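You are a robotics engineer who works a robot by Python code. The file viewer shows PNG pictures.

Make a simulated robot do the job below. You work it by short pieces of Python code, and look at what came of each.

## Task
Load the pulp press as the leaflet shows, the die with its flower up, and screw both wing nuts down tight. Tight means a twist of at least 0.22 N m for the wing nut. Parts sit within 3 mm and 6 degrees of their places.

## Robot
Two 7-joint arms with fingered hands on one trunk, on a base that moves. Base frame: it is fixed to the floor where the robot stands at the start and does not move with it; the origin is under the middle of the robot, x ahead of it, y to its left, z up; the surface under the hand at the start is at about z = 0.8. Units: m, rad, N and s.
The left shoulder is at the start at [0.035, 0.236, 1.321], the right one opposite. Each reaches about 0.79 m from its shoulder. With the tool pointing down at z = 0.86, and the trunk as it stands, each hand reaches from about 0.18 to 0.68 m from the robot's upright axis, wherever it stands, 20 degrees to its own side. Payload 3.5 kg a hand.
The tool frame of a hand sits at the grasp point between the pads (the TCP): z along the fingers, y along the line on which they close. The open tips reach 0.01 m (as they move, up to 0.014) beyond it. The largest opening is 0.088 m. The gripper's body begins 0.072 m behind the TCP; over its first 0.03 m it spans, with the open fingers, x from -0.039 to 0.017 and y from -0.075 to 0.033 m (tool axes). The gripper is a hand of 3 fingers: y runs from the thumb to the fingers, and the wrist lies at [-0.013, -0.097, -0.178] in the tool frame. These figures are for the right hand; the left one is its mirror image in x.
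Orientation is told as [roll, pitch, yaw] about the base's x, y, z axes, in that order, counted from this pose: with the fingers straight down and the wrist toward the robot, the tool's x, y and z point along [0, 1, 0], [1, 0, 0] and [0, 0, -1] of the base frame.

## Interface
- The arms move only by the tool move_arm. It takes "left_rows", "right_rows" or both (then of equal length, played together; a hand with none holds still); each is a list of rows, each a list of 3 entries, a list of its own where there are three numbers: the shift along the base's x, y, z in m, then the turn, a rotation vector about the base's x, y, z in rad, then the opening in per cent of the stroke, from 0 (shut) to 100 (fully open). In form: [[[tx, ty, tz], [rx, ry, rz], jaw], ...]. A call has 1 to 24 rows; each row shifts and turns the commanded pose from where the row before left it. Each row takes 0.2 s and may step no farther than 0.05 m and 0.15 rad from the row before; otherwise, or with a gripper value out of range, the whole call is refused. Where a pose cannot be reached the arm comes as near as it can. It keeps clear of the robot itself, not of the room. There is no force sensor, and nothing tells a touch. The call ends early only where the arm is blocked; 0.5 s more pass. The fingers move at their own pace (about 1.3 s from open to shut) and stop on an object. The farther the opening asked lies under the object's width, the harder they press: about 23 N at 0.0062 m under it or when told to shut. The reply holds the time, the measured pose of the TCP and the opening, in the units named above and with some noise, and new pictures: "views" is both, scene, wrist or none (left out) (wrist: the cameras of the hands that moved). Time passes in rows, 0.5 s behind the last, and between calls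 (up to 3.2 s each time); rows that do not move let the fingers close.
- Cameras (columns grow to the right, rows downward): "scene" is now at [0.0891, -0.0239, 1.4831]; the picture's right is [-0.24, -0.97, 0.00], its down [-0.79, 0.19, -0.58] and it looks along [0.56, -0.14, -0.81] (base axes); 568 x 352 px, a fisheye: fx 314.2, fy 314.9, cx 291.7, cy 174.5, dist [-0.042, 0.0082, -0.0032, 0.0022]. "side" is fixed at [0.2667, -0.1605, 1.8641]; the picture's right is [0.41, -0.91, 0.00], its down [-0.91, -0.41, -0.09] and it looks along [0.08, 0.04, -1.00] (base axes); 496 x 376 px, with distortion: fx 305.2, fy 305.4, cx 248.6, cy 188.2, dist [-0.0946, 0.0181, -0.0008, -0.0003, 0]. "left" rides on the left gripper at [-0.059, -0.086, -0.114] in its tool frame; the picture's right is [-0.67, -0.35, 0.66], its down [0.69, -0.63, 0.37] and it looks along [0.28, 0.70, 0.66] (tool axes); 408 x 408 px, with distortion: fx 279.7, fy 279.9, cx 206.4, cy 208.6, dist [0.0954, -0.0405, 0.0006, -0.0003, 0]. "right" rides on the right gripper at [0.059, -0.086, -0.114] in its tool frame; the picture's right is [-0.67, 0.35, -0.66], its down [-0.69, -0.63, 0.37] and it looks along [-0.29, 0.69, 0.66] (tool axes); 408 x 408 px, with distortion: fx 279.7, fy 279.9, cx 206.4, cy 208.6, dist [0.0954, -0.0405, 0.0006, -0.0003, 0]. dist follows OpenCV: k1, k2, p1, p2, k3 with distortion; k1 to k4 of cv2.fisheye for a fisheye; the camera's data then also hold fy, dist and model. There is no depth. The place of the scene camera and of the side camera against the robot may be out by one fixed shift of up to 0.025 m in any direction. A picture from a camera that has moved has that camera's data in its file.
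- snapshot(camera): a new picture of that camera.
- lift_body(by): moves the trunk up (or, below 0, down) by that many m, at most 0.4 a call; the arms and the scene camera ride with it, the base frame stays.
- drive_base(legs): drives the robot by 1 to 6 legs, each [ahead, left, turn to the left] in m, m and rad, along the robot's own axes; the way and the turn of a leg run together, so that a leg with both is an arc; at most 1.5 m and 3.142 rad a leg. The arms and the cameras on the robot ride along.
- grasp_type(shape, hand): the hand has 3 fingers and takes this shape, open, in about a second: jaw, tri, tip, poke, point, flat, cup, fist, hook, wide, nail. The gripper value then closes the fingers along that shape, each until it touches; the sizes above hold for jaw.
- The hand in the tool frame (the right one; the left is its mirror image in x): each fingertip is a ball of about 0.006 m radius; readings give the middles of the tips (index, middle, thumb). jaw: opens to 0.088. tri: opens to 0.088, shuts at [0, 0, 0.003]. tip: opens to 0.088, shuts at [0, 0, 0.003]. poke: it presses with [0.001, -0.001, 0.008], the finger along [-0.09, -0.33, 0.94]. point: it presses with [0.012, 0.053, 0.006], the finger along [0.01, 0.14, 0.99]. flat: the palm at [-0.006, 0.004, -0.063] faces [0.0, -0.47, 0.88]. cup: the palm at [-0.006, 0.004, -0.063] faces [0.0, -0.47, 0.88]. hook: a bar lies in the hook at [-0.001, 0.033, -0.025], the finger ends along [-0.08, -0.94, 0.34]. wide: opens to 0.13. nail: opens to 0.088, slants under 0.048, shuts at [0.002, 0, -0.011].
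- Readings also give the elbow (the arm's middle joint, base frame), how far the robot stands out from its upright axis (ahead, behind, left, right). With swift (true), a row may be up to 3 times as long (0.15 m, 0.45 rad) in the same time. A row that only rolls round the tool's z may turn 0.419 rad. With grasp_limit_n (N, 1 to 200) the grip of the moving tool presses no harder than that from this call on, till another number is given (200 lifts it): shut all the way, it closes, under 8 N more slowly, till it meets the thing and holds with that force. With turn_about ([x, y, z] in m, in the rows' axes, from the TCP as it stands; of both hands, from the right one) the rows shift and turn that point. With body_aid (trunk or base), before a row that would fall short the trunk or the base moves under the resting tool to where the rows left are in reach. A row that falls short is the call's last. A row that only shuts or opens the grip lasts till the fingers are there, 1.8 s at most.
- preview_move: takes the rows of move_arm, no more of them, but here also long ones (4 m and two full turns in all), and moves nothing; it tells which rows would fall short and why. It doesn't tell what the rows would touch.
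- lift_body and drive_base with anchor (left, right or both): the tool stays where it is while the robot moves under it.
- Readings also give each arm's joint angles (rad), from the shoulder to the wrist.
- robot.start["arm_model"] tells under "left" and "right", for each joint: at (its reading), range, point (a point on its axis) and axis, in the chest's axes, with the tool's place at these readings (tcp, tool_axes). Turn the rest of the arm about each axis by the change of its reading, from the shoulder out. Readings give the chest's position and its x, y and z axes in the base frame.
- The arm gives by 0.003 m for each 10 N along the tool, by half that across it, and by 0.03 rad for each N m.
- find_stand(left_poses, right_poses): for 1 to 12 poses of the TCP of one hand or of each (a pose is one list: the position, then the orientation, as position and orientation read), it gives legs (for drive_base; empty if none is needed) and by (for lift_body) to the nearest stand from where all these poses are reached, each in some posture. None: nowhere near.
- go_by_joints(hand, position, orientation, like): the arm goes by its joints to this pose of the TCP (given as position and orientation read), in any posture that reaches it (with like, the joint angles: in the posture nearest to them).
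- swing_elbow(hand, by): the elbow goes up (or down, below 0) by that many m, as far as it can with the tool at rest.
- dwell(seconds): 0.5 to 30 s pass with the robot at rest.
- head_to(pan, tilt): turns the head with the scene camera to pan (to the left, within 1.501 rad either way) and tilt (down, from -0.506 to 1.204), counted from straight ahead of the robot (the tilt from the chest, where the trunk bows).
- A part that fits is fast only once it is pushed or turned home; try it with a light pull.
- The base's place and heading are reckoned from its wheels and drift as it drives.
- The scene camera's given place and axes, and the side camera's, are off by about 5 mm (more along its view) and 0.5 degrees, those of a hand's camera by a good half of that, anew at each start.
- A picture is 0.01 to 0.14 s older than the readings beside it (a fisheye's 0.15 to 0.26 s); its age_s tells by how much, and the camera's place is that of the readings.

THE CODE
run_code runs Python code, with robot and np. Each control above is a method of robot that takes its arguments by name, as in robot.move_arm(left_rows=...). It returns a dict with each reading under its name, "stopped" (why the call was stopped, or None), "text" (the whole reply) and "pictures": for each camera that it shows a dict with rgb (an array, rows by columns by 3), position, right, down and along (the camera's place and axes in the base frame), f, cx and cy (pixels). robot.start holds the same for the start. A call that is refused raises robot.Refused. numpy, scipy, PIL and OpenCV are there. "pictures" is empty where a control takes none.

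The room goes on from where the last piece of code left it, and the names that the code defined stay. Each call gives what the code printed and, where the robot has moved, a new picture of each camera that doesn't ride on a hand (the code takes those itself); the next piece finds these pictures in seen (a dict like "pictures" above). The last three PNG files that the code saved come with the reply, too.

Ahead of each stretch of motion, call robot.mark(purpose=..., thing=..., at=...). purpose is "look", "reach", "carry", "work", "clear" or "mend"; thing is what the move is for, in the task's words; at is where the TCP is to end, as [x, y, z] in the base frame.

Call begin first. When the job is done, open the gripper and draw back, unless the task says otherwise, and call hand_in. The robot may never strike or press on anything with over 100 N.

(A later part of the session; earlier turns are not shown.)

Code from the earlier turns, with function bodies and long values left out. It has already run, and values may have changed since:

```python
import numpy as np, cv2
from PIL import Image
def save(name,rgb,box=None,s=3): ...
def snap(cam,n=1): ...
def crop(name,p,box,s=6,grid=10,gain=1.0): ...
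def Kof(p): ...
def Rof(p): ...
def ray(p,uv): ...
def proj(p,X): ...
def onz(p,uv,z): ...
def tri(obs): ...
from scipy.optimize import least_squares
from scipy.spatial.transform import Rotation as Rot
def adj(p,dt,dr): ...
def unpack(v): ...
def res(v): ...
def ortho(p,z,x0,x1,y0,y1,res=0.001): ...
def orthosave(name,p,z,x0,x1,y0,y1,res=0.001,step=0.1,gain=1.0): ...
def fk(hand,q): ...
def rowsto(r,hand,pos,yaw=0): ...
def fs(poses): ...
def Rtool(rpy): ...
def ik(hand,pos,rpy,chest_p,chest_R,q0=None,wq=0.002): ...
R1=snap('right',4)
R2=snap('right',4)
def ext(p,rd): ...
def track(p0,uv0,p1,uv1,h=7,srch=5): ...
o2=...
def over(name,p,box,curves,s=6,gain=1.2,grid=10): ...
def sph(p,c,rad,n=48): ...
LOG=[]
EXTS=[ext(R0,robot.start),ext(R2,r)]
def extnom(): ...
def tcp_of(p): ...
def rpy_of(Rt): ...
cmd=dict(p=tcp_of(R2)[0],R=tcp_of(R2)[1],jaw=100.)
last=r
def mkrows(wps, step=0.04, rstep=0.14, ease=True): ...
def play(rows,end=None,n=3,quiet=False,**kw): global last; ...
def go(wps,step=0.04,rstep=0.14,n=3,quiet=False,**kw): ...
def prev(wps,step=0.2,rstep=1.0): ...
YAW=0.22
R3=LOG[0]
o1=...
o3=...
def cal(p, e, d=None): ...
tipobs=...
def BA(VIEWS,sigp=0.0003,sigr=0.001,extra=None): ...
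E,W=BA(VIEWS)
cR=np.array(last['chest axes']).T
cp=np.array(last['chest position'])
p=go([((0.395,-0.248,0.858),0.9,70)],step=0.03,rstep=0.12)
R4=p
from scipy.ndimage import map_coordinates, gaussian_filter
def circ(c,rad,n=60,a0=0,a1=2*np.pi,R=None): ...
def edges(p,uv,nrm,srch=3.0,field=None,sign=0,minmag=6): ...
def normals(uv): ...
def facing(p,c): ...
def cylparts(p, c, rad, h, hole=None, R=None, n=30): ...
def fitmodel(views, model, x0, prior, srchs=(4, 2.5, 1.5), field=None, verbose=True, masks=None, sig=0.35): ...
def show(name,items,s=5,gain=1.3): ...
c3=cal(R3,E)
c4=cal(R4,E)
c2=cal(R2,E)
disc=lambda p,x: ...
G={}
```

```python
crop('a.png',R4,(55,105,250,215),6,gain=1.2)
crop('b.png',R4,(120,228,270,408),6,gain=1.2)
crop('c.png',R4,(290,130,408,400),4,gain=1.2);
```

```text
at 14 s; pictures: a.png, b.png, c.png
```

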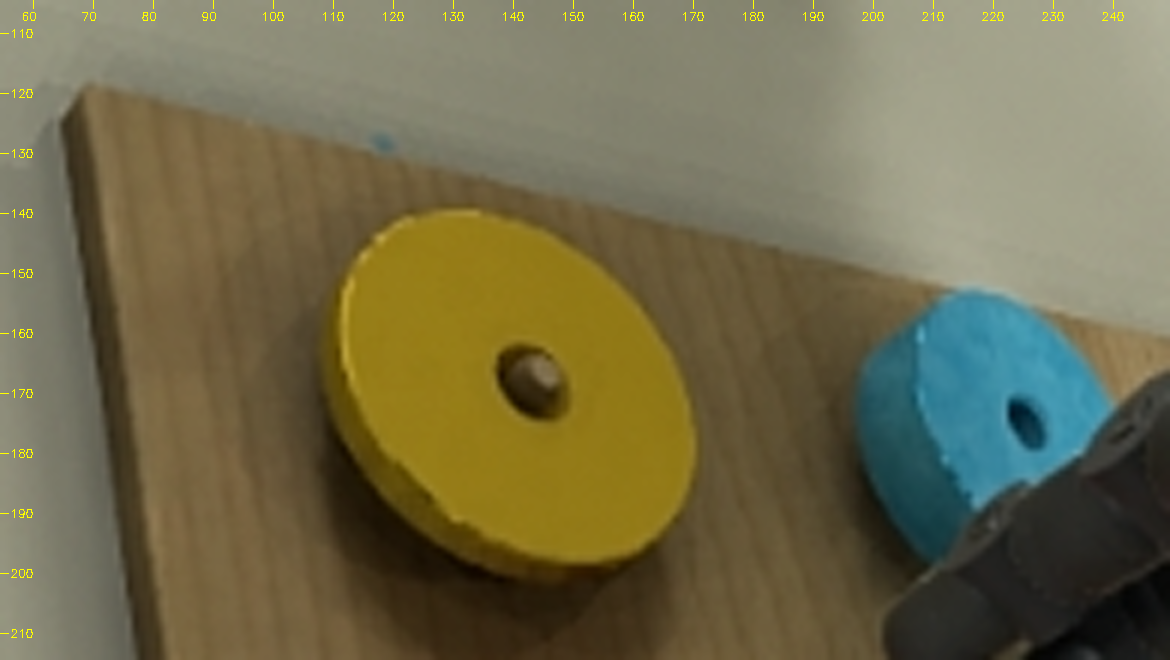

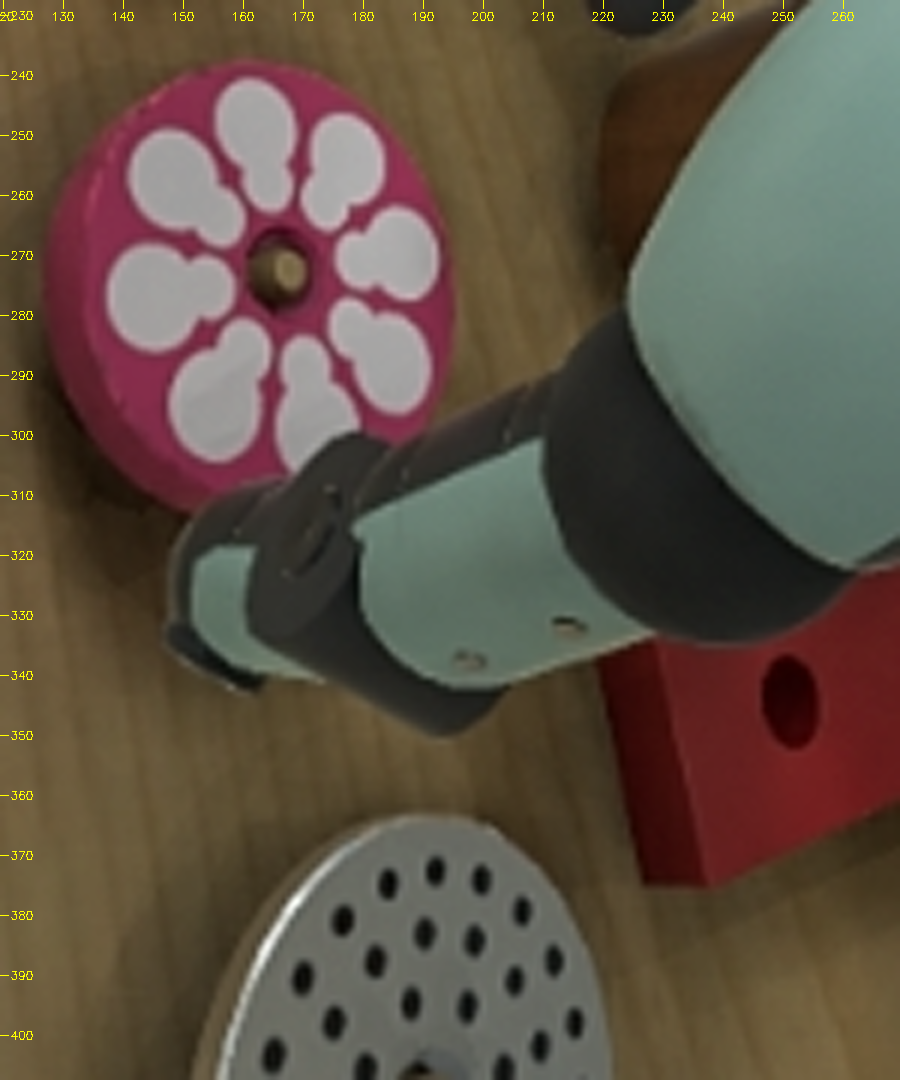

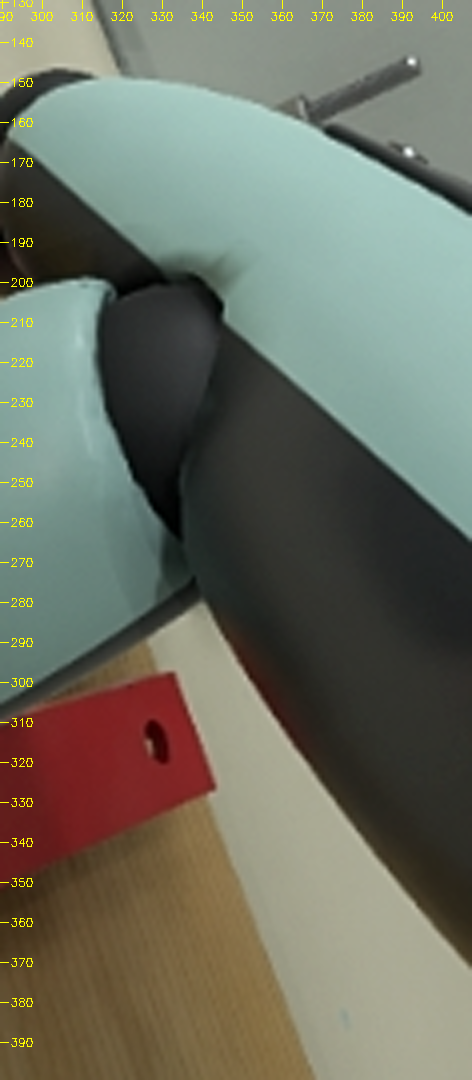

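```python
from scipy import ndimage as ndi
o4=dict(yel=(143.3,168.0),blue=(225.7,175),die=(165.8,272.5),barN=(251.3,344.5),barNR=(238.2,375.5),Atop=(394,145.8),barF=(328.5,314.8),barFL=(333.3,297.5),barFR=(343.5,326.8),speck=(376,384.3))
o2['speck']=(194.3,145.9); o1['speck']=(140.8,189.8)
def blobs(p,box,fn,amin,amax,up=4):
    x0,y0,x1,y1=box; im=cv2.resize(p['rgb'][y0:y1,x0:x1],None,fx=up,fy=up,interpolation=cv2.INTER_CUBIC).astype(float)
    lab,n=ndi.label(fn(im)); out=[]
    for i in range(1,n+1):
        yy,xx=np.nonzero(lab==i); a=len(xx)/up**2
        if amin<a<amax and xx.min()>0 and yy.min()>0 and xx.max()<im.shape[1]-1 and yy.max()<im.shape[0]-1: out.append((x0+(xx.mean()+.5)/up-.5,y0+(yy.mean()+.5)/up-.5,a))
    return np.array(out)
pet=lambda im:(im[...,1]>92)&(abs(im[...,2]-im[...,1])<30)&(im[...,0]>im[...,1]-5)
b3=blobs(R3,(70,222,150,300),pet,120,400); b4=blobs(R4,(125,235,200,312),pet,120,400); print(b3,b4)
def match(pa,ba,pb,bb,z,tol,name,oa,ob,ref=None):
    A=onz(cal(pa,E),ba[:,:2],z); B=onz(cal(pb,E),bb[:,:2],z)
    if ref is not None: B=B+ref
    for i,a in enumerate(A):
        d=np.linalg.norm(B-a,axis=1); j=d.argmin()
        if d[j]<tol: oa[f'{name}{i}']=ba[i,:2]; ob[f'{name}{i}']=bb[j,:2]
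b4=b4[~((b4[:,0]>166)&(b4[:,0]<176)&(b4[:,1]>288))]
match(R3,b3,R4,b4,0.828,0.005,'pet',o3,o4)
dark=lambda im:im.mean(2)<62
s2=blobs(R2,(0,238,68,303),dark,3,20); s3=blobs(R3,(163,342,200,362),dark,3,20); s4=blobs(R4,(155,365,222,408),dark,3,25)
print(len(s2),len(s3),len(s4))
VIEWS=[(R1,o1),(R2,o2),(R3,o3),(R4,o4)]
E,W=BA(VIEWS)
for k in W: print(k,W[k],[np.round(proj(cal(p,E),W[k])-o[k],1).tolist() for p,o in VIEWS if k in o])
```

```text
[[113.2486 240.1007 207.4375]
 [ 99.0265 245.9069 238.875 ]
 [127.2858 245.7748 192.1875]
 [133.9355 259.3107 191.625 ]
 [ 93.2767 261.2835 265.    ]
 [130.0208 273.9023 210.9375]
 [100.7405 276.6699 268.625 ]
 [116.5273 281.5898 243.5   ]] [[162.6736 250.9008 215.3125]
 [176.5006 255.8434 196.75  ]
 [150.2379 258.9319 247.5   ]
 [184.5879 270.0546 197.    ]
 [147.1714 276.7197 277.75  ]
 [183.1799 286.5979 217.625 ]
 [156.5144 292.9959 278.125 ]
 [171.1844 294.7065 193.75  ]]
43 5 18
cost 54.48141264742608 n 224 e [ 0.0007  0.0017  0.0021  0.0039 -0.0074  0.0003]
[[ 0.1469 -0.1066  0.1035  0.0541  3.4303  1.2242]
 [-0.1811  0.1482 -0.0596 -0.7537 -0.373  -0.2039]
 [-0.1096  0.3963 -0.523  -0.506  -0.3976 -0.3301]
 [ 0.6778 -0.0608  0.4533  1.3027 -0.1879 -0.2186]]
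sd e [0.0008 0.001  0.0013 0.0042 0.0038 0.0029]
Abase [ 0.7042 -0.104   0.8189] [[2.1, -0.4], [-0.7, 0.3]]
Ash [ 0.7044 -0.1041  0.8827] [[1.6, 0.8], [-0.4, -0.0]]
Atop [ 0.7041 -0.1037  0.9139] [[2.3, 0.5], [0.3, -0.8]]
Bbase [ 0.7292 -0.2135  0.8194] [[1.3, -0.5], [-0.5, 0.8], [-0.5, 0.1]]
Bsh [ 0.7292 -0.2135  0.8825] [[1.5, 0.4], [0.0, 0.1], [-0.4, 0.3]]
Btop [ 0.7292 -0.2132  0.9141] [[1.6, -0.1], [-0.1, 0.7]]
Pbase [ 0.7157 -0.1587  0.8184] [[1.7, -0.5], [-1.5, 1.1], [-0.1, 0.2]]
Ptop [ 0.7156 -0.1585  0.8634] [[1.9, -0.1], [-0.3, 0.4]]
bFR [ 0.651  -0.3907  0.8039] [[1.3, 0.1], [-0.4, 0.1]]
bNR [ 0.3828 -0.4294  0.8039] [[1.3, -0.8], [-0.3, 0.6]]
barF [ 0.5802 -0.2894  0.826 ] [[1.7, -0.6], [-0.2, 0.4], [-0.8, -0.6]]
barFL [ 0.5986 -0.2742  0.8269] [[1.7, -0.6], [-0.2, 0.6], [-1.1, -0.7]]
barFR [ 0.6003 -0.3018  0.8272] [[2.3, -0.2], [-0.1, 0.6], [-0.8, -1.0]]
barN [ 0.4649 -0.2995  0.8246] [[1.3, -0.2], [-0.7, 0.4], [0.3, 0.6], [1.3, -0.8]]
barNL [ 0.4455 -0.2877  0.8236] [[-0.9, 0.0], [1.6, 1.1]]
barNR [ 0.4474 -0.3146  0.8238] [[-0.9, 0.7], [0.0, 0.7], [1.2, -1.0]]
blue [ 0.4651 -0.1651  0.8322] [[-1.1, 0.6], [1.6, -0.2]]
cFL [ 0.7475 -0.066   0.8181] [[1.6, 0.3], [0.1, 0.1]]
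cFR [ 0.7819 -0.2285  0.818 ] [[0.7, 0.1], [-0.0, -0.3], [0.2, 0.7]]
cNR [ 0.6777 -0.251   0.8182] [[1.3, 0.3], [-0.1, 0.0]]
die [ 0.3958 -0.2498  0.8271] [[-0.8, 1.0], [1.4, -0.6]]
nut1 [ 0.4947 -0.3814  0.8293] [[1.3, -0.5], [-0.3, 0.5]]
nut2 [ 0.4169 -0.3941  0.8292] [[1.2, -0.8], [-0.2, 0.3], [-0.2, 1.4]]
peg [ 0.5616 -0.1809  0.827 ] [[-0.4, 0.8], [-0.2, -0.1]]
pet0 [ 0.4047 -0.2391  0.8276] [[-0.6, 0.8], [1.1, -0.6]]
pet1 [ 0.3943 -0.2363  0.8277] [[-0.6, 0.9], [1.2, -0.6]]
pet2 [ 0.4101 -0.2484  0.8277] [[-0.6, 0.9], [1.2, -0.6]]
pet3 [ 0.4072 -0.2588  0.8279] [[-0.5, 0.9], [1.1, -0.7]]
pet4 [ 0.3846 -0.2419  0.8281] [[-0.6, 1.0], [1.2, -0.6]]
pet6 [ 0.3818 -0.2524  0.8283] [[-0.6, 1.0], [1.3, -0.7]]
pet7 [ 0.3874 -0.2618  0.8281] [[-0.6, 1.0], [1.3, -0.7]]
plun [ 0.4743 -0.2396  0.8514] [[-0.4, 0.3], [-0.3, 0.7]]
sleeve [ 0.5846 -0.2222  0.8552] [[-0.4, -0.5], [0.1, 0.6], [-0.2, 0.4]]
speck [ 0.6942 -0.3701  0.7993] [[1.1, 0.1], [-0.1, 0.3], [0.2, -1.0]]
yel [ 0.386  -0.1764  0.8255] [[-1.1, 0.8], [1.3, -0.3]]
at 14 s; pictures: none, as the robot has not moved
```

```python
def BA(VIEWS,sigp=0.0004,sigr=0.0012,W0=None,verbose=True):
    names=sorted({k for p,o in VIEWS for k in o if sum(k in oo for _,oo in VIEWS)>1})
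    X0=np.array([tri([(p,o[k]) for p,o in VIEWS if k in o])[0] for k in names]); nv=len(VIEWS)
    def res(v):
        v=v*1e-3
        e=v[:6]; d=v[6:6+6*nv].reshape(nv,6); X=dict(zip(names,X0+v[6+6*nv:].reshape(-1,3))); r=[]
        for (p,o),dd in zip(VIEWS,d):
            ks=[k for k in o if k in X]; r+=list(((proj(cal(p,e,dd),np.array([X[k] for k in ks]))-np.array([o[k] for k in ks]))/0.35).ravel())
            r+=list(dd[:3]/sigp)+list(dd[3:]/sigr)
        r+=list(e[:3]/0.002)+list(e[3:]/0.004)
        for x,u in tipobs: r+=list((proj(cal(R2,e),x)-u)/1.5)
        for a,b in [('Atop','Abase'),('Ash','Abase'),('Btop','Bbase'),('Bsh','Bbase'),('Ptop','Pbase')]:
            if a in X and b in X: r+=list((X[a]-X[b])[:2]/0.0005)
        for a,b in [('Atop','Btop'),('Ash','Bsh'),('Abase','Bbase'),('Abase','Pbase'),('cFL','Pbase'),('cNL','Pbase'),('cNR','Pbase'),('cFR','Pbase'),('barF','barN'),('barFL','barN'),('barFR','barN'),('barNL','barN'),('barNR','barN'),('bFR','bNR'),('nut1','nut2')]:
            if a in X and b in X: r.append((X[a]-X[b])[2]/0.0007)
        return np.array(r)
    o=least_squares(res,np.zeros(6+6*nv+X0.size),method='lm'); v=o.x*1e-3
    cov=np.linalg.inv(o.jac.T@o.jac)
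    if verbose: print('cost',o.cost,'n',len(o.fun),'e',o.x[:6],'sd',np.sqrt(np.diag(cov))[:6]); print(o.x[6:6+6*nv].reshape(nv,6))
    return v[:6],dict(zip(names,X0+v[6+6*nv:].reshape(-1,3))),v[6:6+6*nv].reshape(nv,6)
E,W,DV=BA(VIEWS)
for k in W: print(k,W[k],[np.round(proj(cal(p,E,d),W[k])-o[k],1).tolist() for (p,o),d in zip(VIEWS,DV) if k in o])
for e in EXTS: print(e[0],Rot.from_matrix(e[1]).as_rotvec())
```

```text
cost 114.06541282473938 n 224 e [ 1.4072  1.954   1.8849  2.7228 -8.8608  2.3389] sd [0.651  0.6922 1.0031 2.9029 1.8763 2.3521]
[[ 0.3858 -0.1071  0.2539 -0.8816  2.7488  1.9591]
 [-0.5163  0.2339 -0.1095 -1.4201 -0.6112 -0.1977]
 [-0.0561  0.4324 -0.7108 -0.3616 -0.9953 -1.4169]
 [ 0.5188 -0.0914  0.636   2.2506 -1.475  -0.0829]]
Abase [ 0.7048 -0.1043  0.8183] [[0.5, -0.5], [-0.5, 0.0]]
Ash [ 0.7052 -0.1044  0.8824] [[-0.1, 0.6], [-0.1, -0.4]]
Atop [ 0.7048 -0.1039  0.9131] [[0.3, 0.5], [0.2, -0.5]]
Bbase [ 0.7292 -0.2142  0.819 ] [[-0.0, -0.4], [-0.1, 0.4], [-0.3, -0.2]]
Bsh [ 0.7291 -0.2142  0.8821] [[0.1, 0.4], [0.3, -0.4], [-0.3, 0.0]]
Btop [ 0.7292 -0.2139  0.9137] [[0.1, -0.2], [-0.0, 0.4]]
Pbase [ 0.7165 -0.1592  0.8178] [[0.4, -0.6], [-0.9, 0.7], [0.2, -0.1]]
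Ptop [ 0.7162 -0.159   0.8628] [[0.4, -0.1], [-0.2, 0.1]]
bFR [ 0.6496 -0.3911  0.8041] [[0.2, 0.3], [-0.1, -0.2]]
bNR [ 0.3818 -0.4292  0.8041] [[0.0, -0.1], [-0.0, 0.1]]
barF [ 0.579  -0.2898  0.8265] [[0.2, -0.2], [0.1, -0.0], [-0.5, 0.1]]
barFL [ 0.5978 -0.2747  0.8272] [[0.4, -0.4], [0.2, 0.1], [-0.8, -0.0]]
barFR [ 0.5993 -0.3022  0.8273] [[0.8, 0.0], [0.0, 0.1], [-0.7, -0.3]]
barN [ 0.4639 -0.2997  0.8252] [[-0.3, 0.5], [-0.4, -0.0], [0.3, -0.1], [0.6, 0.0]]
barNL [ 0.445  -0.2877  0.8231] [[-0.7, -0.3], [1.0, 0.3]]
barNR [ 0.4466 -0.3148  0.8242] [[-0.4, 0.2], [0.1, -0.2], [0.3, 0.1]]
blue [ 0.4653 -0.1653  0.8317] [[-0.7, 0.2], [0.8, 0.3]]
cFL [ 0.7486 -0.0661  0.8172] [[-0.2, 0.1], [0.3, -0.2]]
cFR [ 0.7825 -0.2293  0.817 ] [[-0.5, 0.1], [0.3, -0.6], [0.3, 0.5]]
cNR [ 0.6778 -0.2514  0.8175] [[-0.0, 0.4], [0.1, -0.3]]
die [ 0.3951 -0.2503  0.8279] [[-0.2, 0.0], [0.2, 0.1]]
nut1 [ 0.4933 -0.3814  0.8301] [[-0.0, -0.0], [0.0, 0.0]]
nut2 [ 0.4158 -0.394   0.8301] [[-0.2, -0.2], [0.2, -0.3], [-0.2, 0.3]]
peg [ 0.5607 -0.1816  0.8276] [[-0.1, 0.4], [0.1, -0.5]]
pet0 [ 0.4041 -0.2396  0.8283] [[-0.0, 0.0], [0.0, 0.0]]
pet1 [ 0.3937 -0.2368  0.8284] [[0.0, -0.0], [-0.0, -0.0]]
pet2 [ 0.4094 -0.2489  0.8284] [[-0.1, 0.0], [0.1, 0.0]]
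pet3 [ 0.4065 -0.2593  0.8288] [[-0.0, 0.0], [0.0, 0.0]]
pet4 [ 0.384  -0.2423  0.829 ] [[0.1, -0.0], [-0.1, -0.0]]
pet6 [ 0.3811 -0.2529  0.8293] [[0.1, -0.0], [-0.1, -0.0]]
pet7 [ 0.3867 -0.2622  0.8291] [[0.0, -0.0], [-0.0, -0.0]]
plun [ 0.4734 -0.2402  0.8521] [[0.0, -0.1], [-0.0, 0.1]]
sleeve [ 0.5858 -0.2226  0.8543] [[-1.3, -0.5], [1.1, 0.4], [-0.1, -0.1]]
speck [ 0.6943 -0.3706  0.798 ] [[0.0, 0.1], [0.1, -0.0], [-0.0, -0.0]]
yel [ 0.3857 -0.1768  0.8258] [[-0.0, 0.0], [0.1, 0.0]]
[ 0.0584 -0.0872 -0.114 ] [-0.7271  0.8187  2.2818]
[ 0.0581 -0.0857 -0.1147] [-0.7251  0.8176  2.2829]
[ 0.058  -0.0861 -0.1146] [-0.7273  0.82    2.2808]
[ 0.06   -0.0862 -0.1149] [-0.7252  0.8151  2.2834]
at 14 s; pictures: none, as the robot has not moved
```

```python
R4b=snap('right',4)
print(R4b['position']-R4['position'],Rot.from_matrix(Rof(R4b)@Rof(R4).T).as_rotvec(),R4b['age_s'],R4['age_s'])
for k in ['yel','die','barN','barF','Atop']: print(k,track(R4,o4[k],R4b,o4[k])[0]-track(R4,o4[k],R4,o4[k])[0])
print(robot.preview_move(right_rows=[[[0,0,0],[0,0,0],70]])['text'])
print([tcp_of(R4b)[0]+tcp_of(R4b)[1]@np.array(t) for t in last['right_fingertips']])
```

```text
[0. 0. 0.] [ 0. -0. -0.] 0.048 0.048
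yel [ 0.0056 -0.0057]
die [-0.0027 -0.0013]
barN [-0.0044  0.0008]
barF [-0.0028 -0.0013]
Atop [0.0021 0.0036]
every row is in reach
right fingertips at the last pose, as now bent (base frame): [[0.412, -0.219, 0.856], [0.423, -0.227, 0.857], [0.37, -0.28, 0.857]]
[array([ 0.411 , -0.2182,  0.8568]), array([ 0.4212, -0.2272,  0.8584]), array([ 0.3691, -0.2792,  0.858 ])]
at 14 s; pictures: scene, side
```

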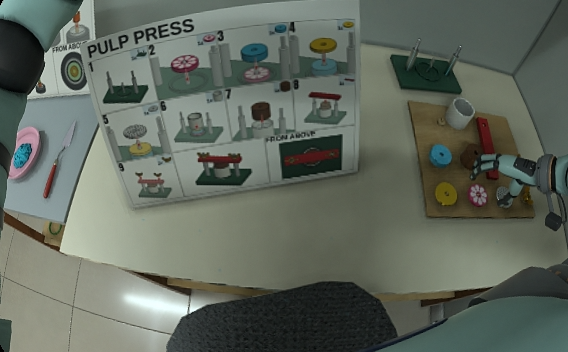

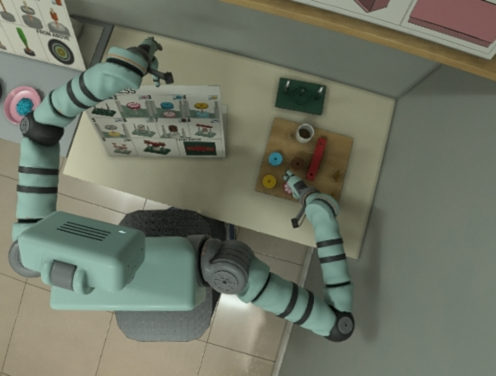

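```python
def cal(p,e,d=None):
    R=Rof(p); e=np.array(e,float); g=e[:6]+(0 if d is None else d)
    q=adj(p,R@g[:3],R@g[3:])
    if len(e)>6:
        q['f']=p['f']*(1+e[6]); q['fy']=p['fy']*(1+e[6]); q['cx']=p['cx']+280*e[7]; q['cy']=p['cy']+280*e[8]; q['dist']=np.array(p['dist'])+[e[9],0,0,0,0]
    return q
def BA(VIEWS,sigp=0.0004,sigr=0.0012,sigi=(0.01,0.005,0.005,0.01),verbose=True):
    names=sorted({k for p,o in VIEWS for k in o if sum(k in oo for _,oo in VIEWS)>1})
    X0=np.array([tri([(p,o[k]) for p,o in VIEWS if k in o])[0] for k in names]); nv=len(VIEWS); ne=10
    def res(v):
        v=v*1e-3
        e=v[:ne]; d=v[ne:ne+6*nv].reshape(nv,6); X=dict(zip(names,X0+v[ne+6*nv:].reshape(-1,3))); r=[]
        for (p,o),dd in zip(VIEWS,d):
            ks=[k for k in o if k in X]; sg=np.array([0.15 if k[:3] in('pet','sho') else 0.4 for k in ks])[:,None]
            r+=list(((proj(cal(p,e,dd),np.array([X[k] for k in ks]))-np.array([o[k] for k in ks]))/sg).ravel())
            r+=list(dd[:3]/sigp)+list(dd[3:]/sigr)
        r+=list(e[:3]/0.002)+list(e[3:6]/0.004)+list(e[6:]/np.array(sigi))
        for x,u in tipobs: r+=list((proj(cal(R2,e),x)-u)/1.5)
        for a,b in [('Atop','Abase'),('Ash','Abase'),('Btop','Bbase'),('Bsh','Bbase'),('Ptop','Pbase')]:
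            if a in X and b in X: r+=list((X[a]-X[b])[:2]/0.0005)
        for a,b in [('Atop','Btop'),('Ash','Bsh'),('Abase','Bbase'),('Abase','Pbase'),('cFL','Pbase'),('cNL','Pbase'),('cNR','Pbase'),('cFR','Pbase'),('barF','barN'),('barFL','barN'),('barFR','barN'),('barNL','barN'),('barNR','barN'),('bFR','bNR'),('nut1','nut2')]:
            if a in X and b in X: r.append((X[a]-X[b])[2]/0.0007)
        return np.array(r)
    o=least_squares(res,np.zeros(ne+6*nv+X0.size),method='lm'); v=o.x*1e-3
    cov=np.linalg.inv(o.jac.T@o.jac)
    if verbose: print('cost',o.cost,'n',len(o.fun),'e',o.x[:ne],'\n sd',np.sqrt(np.diag(cov))[:ne]); print(o.x[ne:ne+6*nv].reshape(nv,6))
    return v[:ne],dict(zip(names,X0+v[ne+6*nv:].reshape(-1,3))),v[ne:ne+6*nv].reshape(nv,6)
for kw in [dict(),dict(sigi=(1e-5,)*4,sigp=0.002,sigr=0.005)]:
    E_,W_,DV_=BA(VIEWS,**kw)
    for k in ['die','yel','blue','pet2','pet6','barN','barF','Ptop','Pbase','speck','bNR','plun','sleeve']: print(k,W_[k],[np.round(proj(cal(p,E_,d),W_[k])-o[k],1).tolist() for (p,o),d in zip(VIEWS,DV_) if k in o])
```

```text
cost 86.55250507880164 n 228 e [  1.4002   2.0336   0.1769   1.2303 -11.9335   1.9931  11.2099  -2.1716   2.173   10.2171] 
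 sd [0.791  0.8289 1.1932 3.0142 2.1465 2.4885 3.8974 2.9682 2.7278 3.7163]
[[ 0.2477 -0.0787 -0.0678 -0.3316  1.4629  1.3981]
 [-0.5239  0.1417  0.0382 -0.3123 -1.4093 -1.0757]
 [-0.0053  0.4608 -0.4108 -0.4354 -0.7331 -1.3831]
 [ 0.5427 -0.0664  0.4452  0.5494 -0.0463  1.289 ]]
die [ 0.3957 -0.2504  0.8271] [[-0.2, 0.0], [0.2, 0.1]]
yel [ 0.386  -0.1771  0.8257] [[-0.0, 0.0], [0.1, 0.0]]
blue [ 0.4654 -0.1658  0.8316] [[-0.7, 0.2], [0.8, 0.3]]
pet2 [ 0.41   -0.2489  0.8276] [[-0.1, 0.0], [0.1, 0.0]]
pet6 [ 0.3817 -0.2529  0.8283] [[0.1, -0.0], [-0.1, -0.0]]
barN [ 0.4647 -0.2997  0.8243] [[-0.3, 0.6], [-0.2, 0.1], [0.3, -0.1], [0.6, -0.2]]
barF [ 0.5799 -0.2897  0.8253] [[0.2, -0.3], [0.1, -0.0], [-0.5, 0.2]]
Ptop [ 0.7177 -0.1596  0.8602] [[0.5, -0.1], [-0.2, 0.1]]
Pbase [ 0.718  -0.1598  0.8153] [[0.5, -0.6], [-1.0, 0.6], [0.2, -0.0]]
speck [ 0.6967 -0.3701  0.7952] [[0.0, -0.1], [-0.2, -0.1], [-0.0, 0.2]]
bNR [ 0.3831 -0.4292  0.8029] [[0.0, 0.1], [-0.0, -0.1]]
plun [ 0.4739 -0.2402  0.8515] [[0.0, -0.1], [-0.0, 0.1]]
sleeve [ 0.5865 -0.2228  0.8531] [[-1.3, -0.5], [1.1, 0.4], [-0.1, -0.0]]
cost 68.65347591403933 n 228 e [ 0.4803  0.4013  0.1054  0.1433 -8.7436  3.6895  0.     -0.      0.      0.    ] 
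 sd [0.8161 0.8738 1.7688 3.4471 2.9165 3.4058 0.01   0.01   0.01   0.01  ]
[[  0.5144   0.6301  -0.722   -1.4893   3.5828   4.3795]
 [ -1.6605   0.5987   0.0881  -4.1421   0.7239  -1.3714]
 [  0.0906   0.5852  -0.2928  -1.8996  -6.5218  -3.2969]
 [  1.9755  -0.2735   0.9894   6.3678 -10.9486   6.2658]]
die [ 0.3932 -0.2485  0.8282] [[-0.2, 0.0], [0.2, 0.1]]
yel [ 0.3831 -0.1755  0.8276] [[-0.1, 0.0], [0.1, 0.0]]
blue [ 0.4625 -0.164   0.8326] [[-0.6, 0.2], [0.7, 0.2]]
pet2 [ 0.4075 -0.2471  0.8285] [[-0.1, 0.0], [0.1, 0.0]]
pet6 [ 0.3792 -0.251   0.8295] [[0.1, -0.0], [-0.1, -0.0]]
barN [ 0.4634 -0.2982  0.8232] [[-0.1, 0.6], [-0.2, 0.0], [0.0, -0.3], [0.4, -0.0]]
barF [ 0.5797 -0.2884  0.8238] [[0.1, -0.2], [0.1, -0.1], [-0.3, 0.2]]
Ptop [ 0.7214 -0.1561  0.8584] [[0.4, -0.2], [-0.2, 0.1]]
Pbase [ 0.7216 -0.1562  0.8125] [[0.4, -0.6], [-0.9, 0.6], [0.2, -0.0]]
speck [ 0.6993 -0.3709  0.7915] [[0.1, -0.1], [-0.3, -0.0], [0.1, 0.1]]
bNR [ 0.3799 -0.4281  0.8025] [[0.2, -0.1], [-0.2, 0.1]]
plun [ 0.4725 -0.2384  0.851 ] [[0.0, -0.1], [-0.0, 0.1]]
sleeve [ 0.5871 -0.2206  0.8515] [[-1.3, -0.3], [1.2, 0.3], [-0.2, -0.1]]
at 14 s; pictures: none, as the robot has not moved
```

```python
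def intool(p,X,e,d=None):
    # X as fitted with the view correction d -> tool coordinates
    c=cal(p,e,d); xc=Rof(c).T@(X-c['position']); c0=cal(p,e); Xw=c0['position']+Rof(c0)@xc; tp,Rt=tcp_of(p); return Rt.T@(Xw-tp),Xw
for kw in [dict(sigi=(1e-5,)*4),dict(),dict(sigi=(1e-5,)*4,sigp=0.002,sigr=0.005),dict(sigi=(1e-5,)*4,sigp=0.0007,sigr=0.003)]:
    E_,W_,DV_=BA(VIEWS,verbose=False,**kw); print(intool(R4,W_['die'],E_,DV_[3]),E_[:6]*1e3)
E,W,DV=E_,W_,DV_
Xd=intool(R4,W['die'],E,DV[3])[1]
def sync(p=None):
    cmd['p'],cmd['R']=tcp_of(LOG[-1] if p is None else p)
def rest(n=2): return [[[0,0,0],[0,0,0],cmd_j] for cmd_j in [None]*n]
def go(wps,step=0.04,rstep=0.14,n=3,quiet=False,settle=1,**kw):
    rows,end=mkrows(wps,step,rstep); rows+=[[[0,0,0],[0,0,0],rows[-1][2]] for i in range(settle)]
    return play(rows,end,n,quiet,**kw)
sync()
Rg=Rtool([0,0,0.9]); tgt=Xd-Rg@np.array([-0.001,0,0.001])
robot.mark(purpose='reach',thing='die',at=list(map(float,tgt)))
p=go([(tgt+[0,0,0.015],0.9,68,0.02),(tgt,0.9,68,0.008)])
R5=p
crop('a.png',p,(100,150,300,370),5,gain=1.3);
```

```text
(array([-0.0027,  0.0013,  0.0329]), array([ 0.3946, -0.2508,  0.8279])) [ 1.3184  1.8966  1.9351  2.7226 -8.4817  2.1433]
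(array([-0.0029,  0.0018,  0.0338]), array([ 0.3951, -0.2506,  0.827 ])) [  1.4002   2.0336   0.1769   1.2303 -11.9335   1.9931]
(array([-0.001 ,  0.0007,  0.0325]), array([ 0.3929, -0.2503,  0.8283])) [ 0.4803  0.4013  0.1054  0.1433 -8.7436  3.6895]
(array([-0.0017,  0.0008,  0.0327]), array([ 0.3936, -0.2507,  0.8282])) [  1.1552   1.1141   0.5974   1.1709 -10.531    2.654 ]
#2 t=15.0 tcp [ 0.3937 -0.2489  0.8296] rpy [0.0007 0.0033 0.8995] cmd-meas mm [-0.9 -1.2 -0.5] w 0.0609 tips [[0.0047, 0.0364, 0.0032], [-0.0095, 0.0363, 0.0026], [-0.0001, -0.0367, 0.0028]]
   q [-0.833, 1.047, 0.567, 2.269, 1.696, -0.932, -0.216] elbow [0.0904, -0.459, 1.0697] chest [0.0035, 0.0403, 1.1314]
at 15 s; pictures: scene, side, a.png
```

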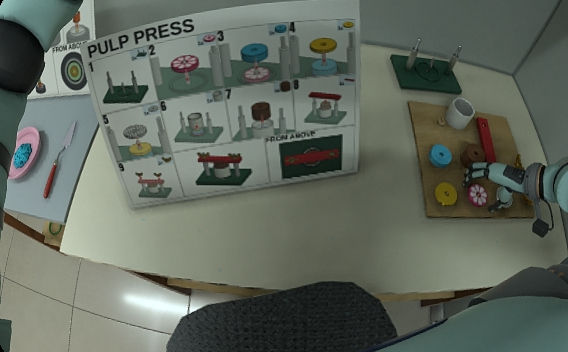

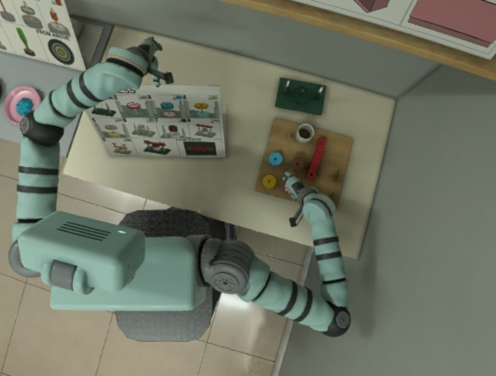

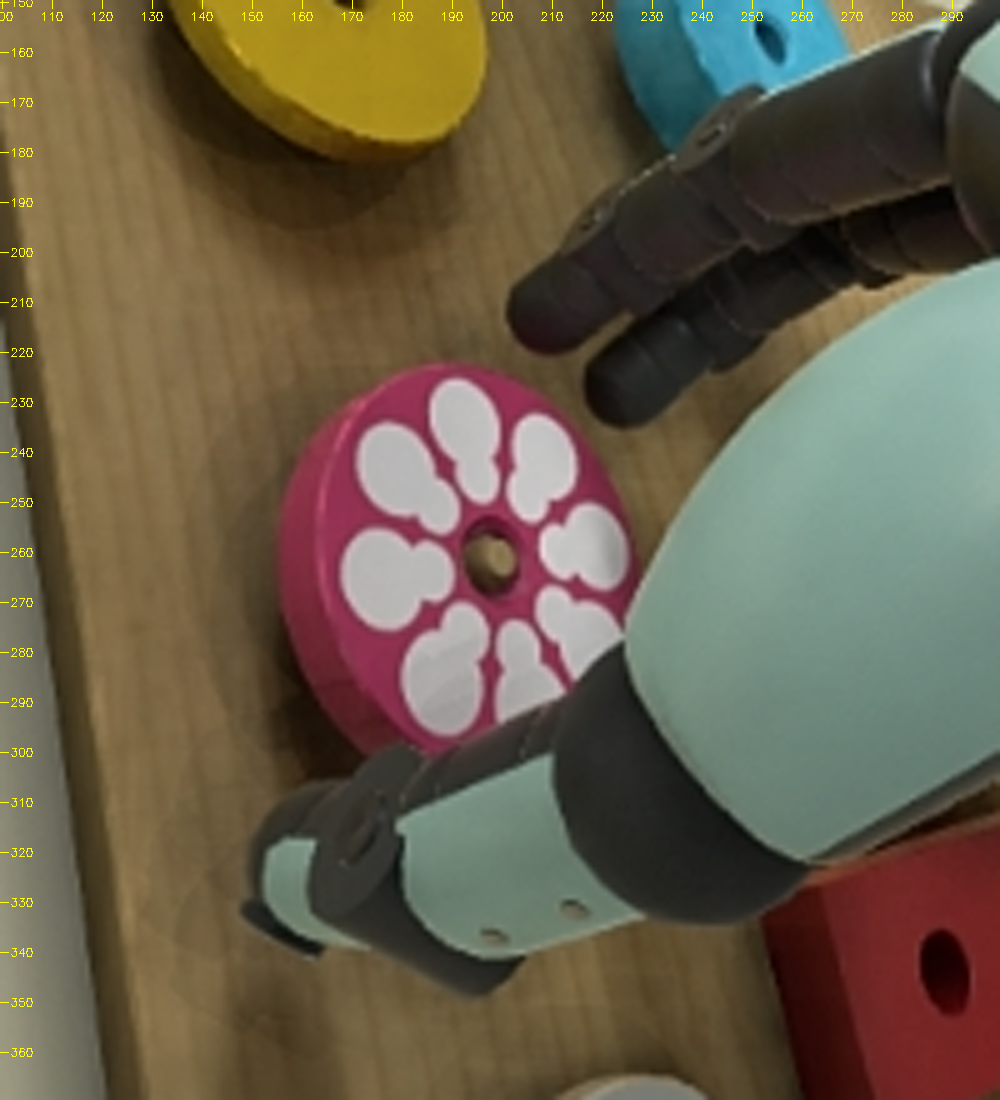

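```python
b5=blobs(R5,(160,218,232,302),pet,150,420); print(b5)
o5=dict(die=(197.7,260.7),barN=(288.6,343.8))
for k in W:
    if k.startswith('pet'):
        u=proj(cal(R5,E),W[k]); d=np.linalg.norm(b5[:,:2]-u,axis=1)
        if d.min()<4 and not (u[1]>268 and u[0]>196): o5[k]=b5[d.argmin(),:2]; print(k,b5[d.argmin(),:2]-u)
crop('a.png',R5,(60,80,290,200),4,gain=1.3)
for k in ['yel','blue','barN','die']: print(k,proj(cal(R5,E),W[k]))
VIEWS.append((R5,o5))
E,W,DV=BA(VIEWS,sigi=(1e-5,)*4,sigp=0.0007,sigr=0.003)
print(intool(R5,W['die'],E,DV[4]))
c5=cal(R5,E,DV[4]);c4=cal(R4,E,DV[3]);c3=cal(R3,E,DV[2])
pink=lambda im:(im[...,0]+im[...,2])*0.5-im[...,1]
x0=np.r_[W['die'],0.024,0.008]
m=lambda p,x: cylparts(p,x[:3],x[3],x[4])
x=fitmodel([c3,c4,c5],m,x0,lambda x:(x-x0)/[.001,.001,.001,.01,.01],field=pink,srchs=(2,1.5))
show('b.png',[(c,m(c,x)) for c in (c3,c4,c5)],4)
```

```text
[[193.1211 236.8039 249.9375]
 [207.5196 242.9309 224.875 ]
 [180.6435 245.1517 290.75  ]
 [216.5618 259.0333 219.875 ]
 [178.2771 264.9972 332.875 ]
 [189.0265 283.7189 328.0625]
 [204.0629 284.015  177.1875]]
pet0 [2.7809 0.7799]
pet1 [2.9406 0.8127]
pet2 [2.6293 0.7584]
pet4 [3.0091 0.8698]
pet6 [2.955  0.8996]
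pet7 [3.045 0.889]
yel [166.005  143.7051]
blue [251.8105 157.1103]
barN [285.4791 342.5093]
die [194.5954 260.3034]
cost 81.87630649122013 n 250 e [  1.1072   1.0299   0.9868   1.426  -10.2561   3.2451   0.      -0.       0.       0.0001] 
 sd [0.7104 0.7673 1.217  3.1921 2.3765 2.8798 0.01   0.01   0.01   0.01  ]
[[ 0.3495  0.0701 -0.0256 -1.8248  4.1692  3.0118]
 [-0.73    0.2895 -0.06   -3.2983  0.0918 -0.663 ]
 [ 0.172   0.4602 -0.5702 -1.4156 -2.3539 -2.8612]
 [ 1.2832 -0.0177  0.7407  4.6316 -4.2977  2.3993]
 [-0.5994 -0.1554  0.0244  0.8993 -2.2102  0.102 ]]
(array([-0.0014, -0.0001,  0.0002]), array([ 0.3947, -0.2499,  0.8294]))
fit [ 0.3945 -0.25    0.8285  0.0228  0.0066] n 158 med px 0.12
at 15 s; pictures: a.png, b.png
```

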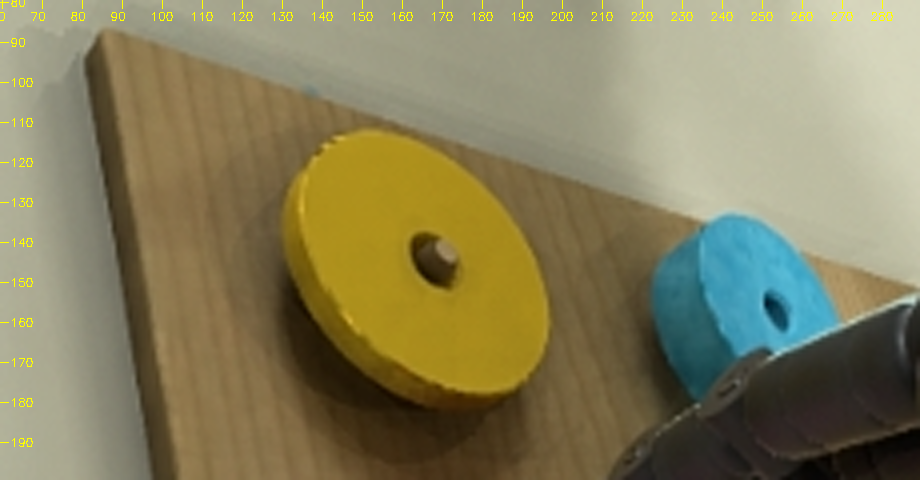

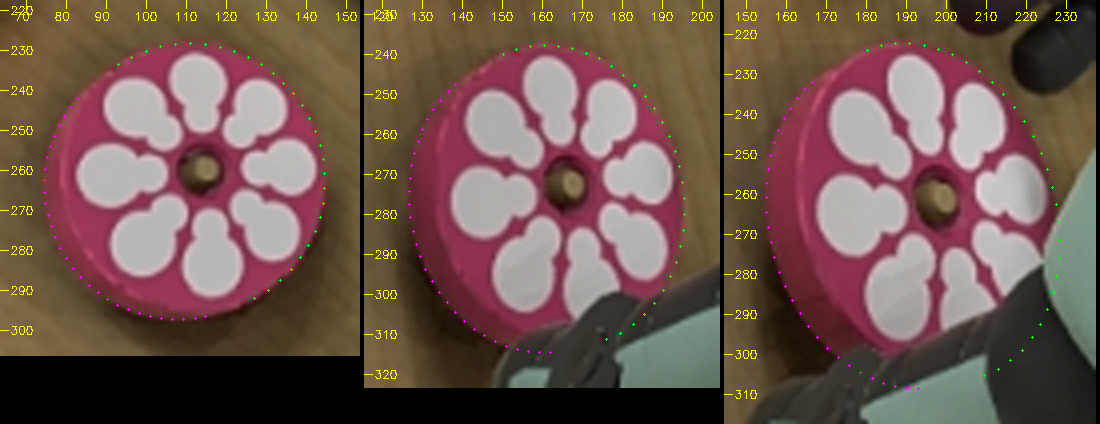

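```python
robot.mark(purpose='reach',thing='die',at=[0.3937,-0.2489,0.829])
p=play([[[0,0,-0.0007],[0,0,0],62],[[0,0,0],[0,0,0],0]],grasp_limit_n=10)
print(last['text'])
R6=p
crop('a.png',p,(100,150,300,370),5,gain=1.3);
```

```text
#3 t=16.7 tcp [ 0.394  -0.25    0.8284] rpy [0.0005 0.0036 0.8997] cmd-meas mm [-1.3 -0.1  0. ] w 0.0409 tips [[0.005, 0.026, 0.0031], [-0.0086, 0.0268, 0.0027], [-0.0003, -0.0277, 0.0018]]
   q [-0.831, 1.047, 0.565, 2.265, 1.696, -0.932, -0.22] elbow [0.0914, -0.4583, 1.0664] chest [0.0036, 0.0405, 1.1314]
clock: 16.7
left_position: [0.5157, 0.2135, 1.1163]
left_orientation: [0.002, 0.003, 0.43]
left_grip_width: 0.0876
left_shape: jaw
left_fingertips: [[-0.0057, 0.049, 0.0021], [0.0091, 0.051, 0.003], [-0.0002, -0.0504, 0.0011]]
left_joint angles: [1.792, 0.372, -0.86, 1.37, 1.721, -2.257, 1.976]
left_elbow: [0.2407, 0.3793, 1.1795]
right_position: [0.3947, -0.2489, 0.8275]
right_orientation: [0.001, 0.002, 0.9]
right_grip_width: 0.0409
right_shape: jaw
right_fingertips: [[0.005, 0.026, 0.0031], [-0.0086, 0.0268, 0.0027], [-0.0003, -0.0277, 0.0018]]
right_joint angles: [-0.831, 1.047, 0.565, 2.265, 1.696, -0.932, -0.22]
right_elbow: [0.0914, -0.4583, 1.0664]
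right joints allow a turn about the tool's z of: [0.698, -4.189]
trunk travel left (down, up): [-0.208, 0.246]
robot x, y, heading: [-0.015, 0.0316, 0.431]
stands out: [0.622, 0.263, 0.298, 0.563]
chest position: [0.0036, 0.0405, 1.1314]
chest axes: [[0.8972, 0.4106, -0.1624], [-0.4159, 0.9094, 0.0017], [0.1484, 0.066, 0.9867]]
head pan, tilt: [-0.239, 0.934]
at 17 s; pictures: scene, side, a.png
```

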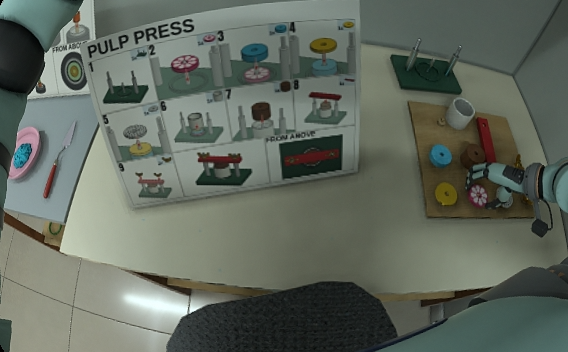

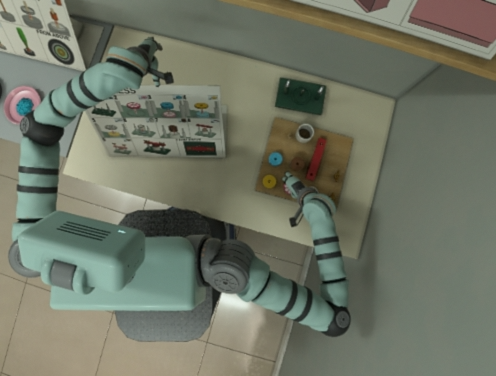

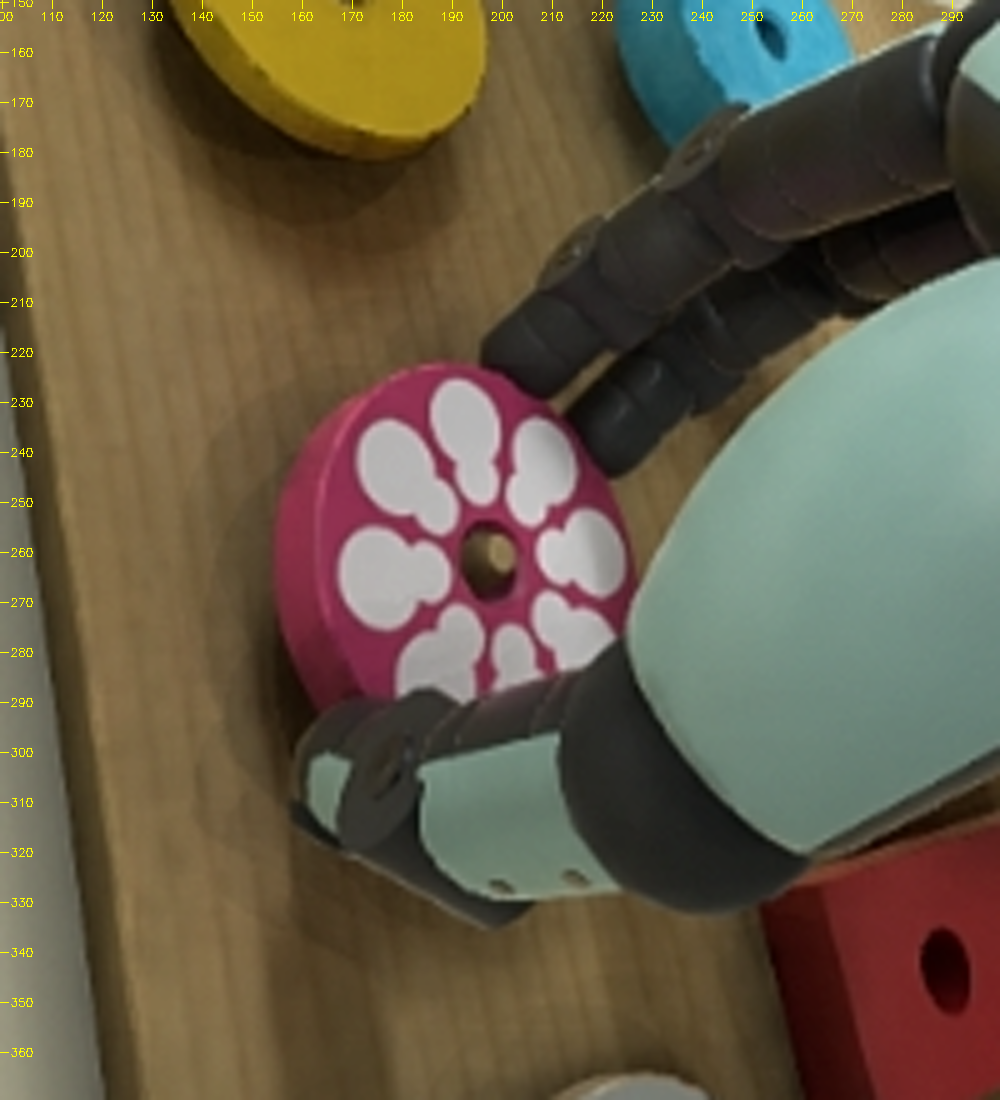

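```python
def tcpm(p):
    a,Ra=tcp_of(p)
    if 'rd' not in p: return a,Ra
    rd=p['rd']; return (a+np.array(rd['right_position']))/2, Rot.from_matrix([Ra,Rtool(rd['right_orientation'])]).mean().as_matrix()
def smooth(pts,yaws,jaws,vmax=0.04,v0=0.008,v1=0.012,rmax=0.13):
    # flowing path through via points; returns waypoints of one row each
    P_=np.array([cmd['p']]+[np.array(q,float) for q in pts]); Y=np.array([rpy_of(cmd['R'])[2]]+list(yaws)); J=np.array([cmd['jaw']]+list(jaws),float)
    from scipy.interpolate import PchipInterpolator as PC
    s=np.r_[0,np.cumsum(np.linalg.norm(np.diff(P_,axis=0),axis=1)+0.03*abs(np.diff(Y))+1e-6)]
    f=PC(s,np.c_[P_,Y,J]); u=np.linspace(0,s[-1],800); Q=f(u)
    ds=np.linalg.norm(np.diff(Q[:,:3],axis=0),axis=1); L=np.r_[0,np.cumsum(ds)]
    v=np.minimum(vmax,np.minimum(np.sqrt(v0**2+0.016*L),np.sqrt(v1**2+0.016*(L[-1]-L))))[1:]
    T=np.r_[0,np.cumsum(np.maximum(ds/v,abs(np.diff(Q[:,3]))/rmax)+1e-9)]; n=int(np.ceil(T[-1]))
    Z=f(np.interp(np.linspace(0,T[-1],n+1)[1:],T,u))
    return [(z[:3],float(z[3]),float(z[4]),0.0499) for z in Z]
def reach_ok(wps):
    rows,_=mkrows(wps,0.0499,0.149); t=robot.preview_move(right_rows=rows[:24])['text']; ok=t.startswith('every row')
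    if not ok: print(t)
    return ok
def flow(pts,yaws,jaws,settle=1,n=3,vmax=0.04,v0=0.008,v1=0.012,**kw):
    w=smooth(pts,yaws,jaws,vmax,v0,v1)
    if not reach_ok(w): print('not moved'); return None
    return go(w,rstep=0.149,settle=settle,n=n,**kw)
PIN=W['Ptop'].copy(); print(PIN)
c=cmd['p'].copy()
robot.mark(purpose='carry',thing='die',at=[0.716,-0.158,0.905])
p=flow([c+[0,0,0.018],c+[0.02,0.005,0.05],(0.52,-0.205,0.90),(0.66,-0.170,0.905),(0.716,-0.158,0.905)],[0.9,0.88,0.55,YAW,YAW],[0]*5)
R7=p
crop('a.png',p,(0,0,408,408),2.5,grid=20,gain=1.3);
crop('b.png',p,(60,170,260,390),5,gain=1.5);
```

```text
[ 0.7183 -0.1577  0.861 ]
#4 t=20.0 tcp [ 0.7169 -0.159   0.905 ] rpy [-0.0006  0.0028  0.2185] cmd-meas mm [-0.9  1.   0. ] w 0.0383 tips [[0.0047, 0.0245, 0.0028], [-0.0089, 0.0267, 0.0021], [0.0001, -0.0271, 0.0031]]
   q [-1.133, 2.489, 0.661, 1.293, 2.063, -0.4, 0.602] elbow [0.3918, -0.2712, 1.2349] chest [0.0051, 0.0393, 1.1308]
at 20 s; pictures: scene, side, a.png, b.png
```

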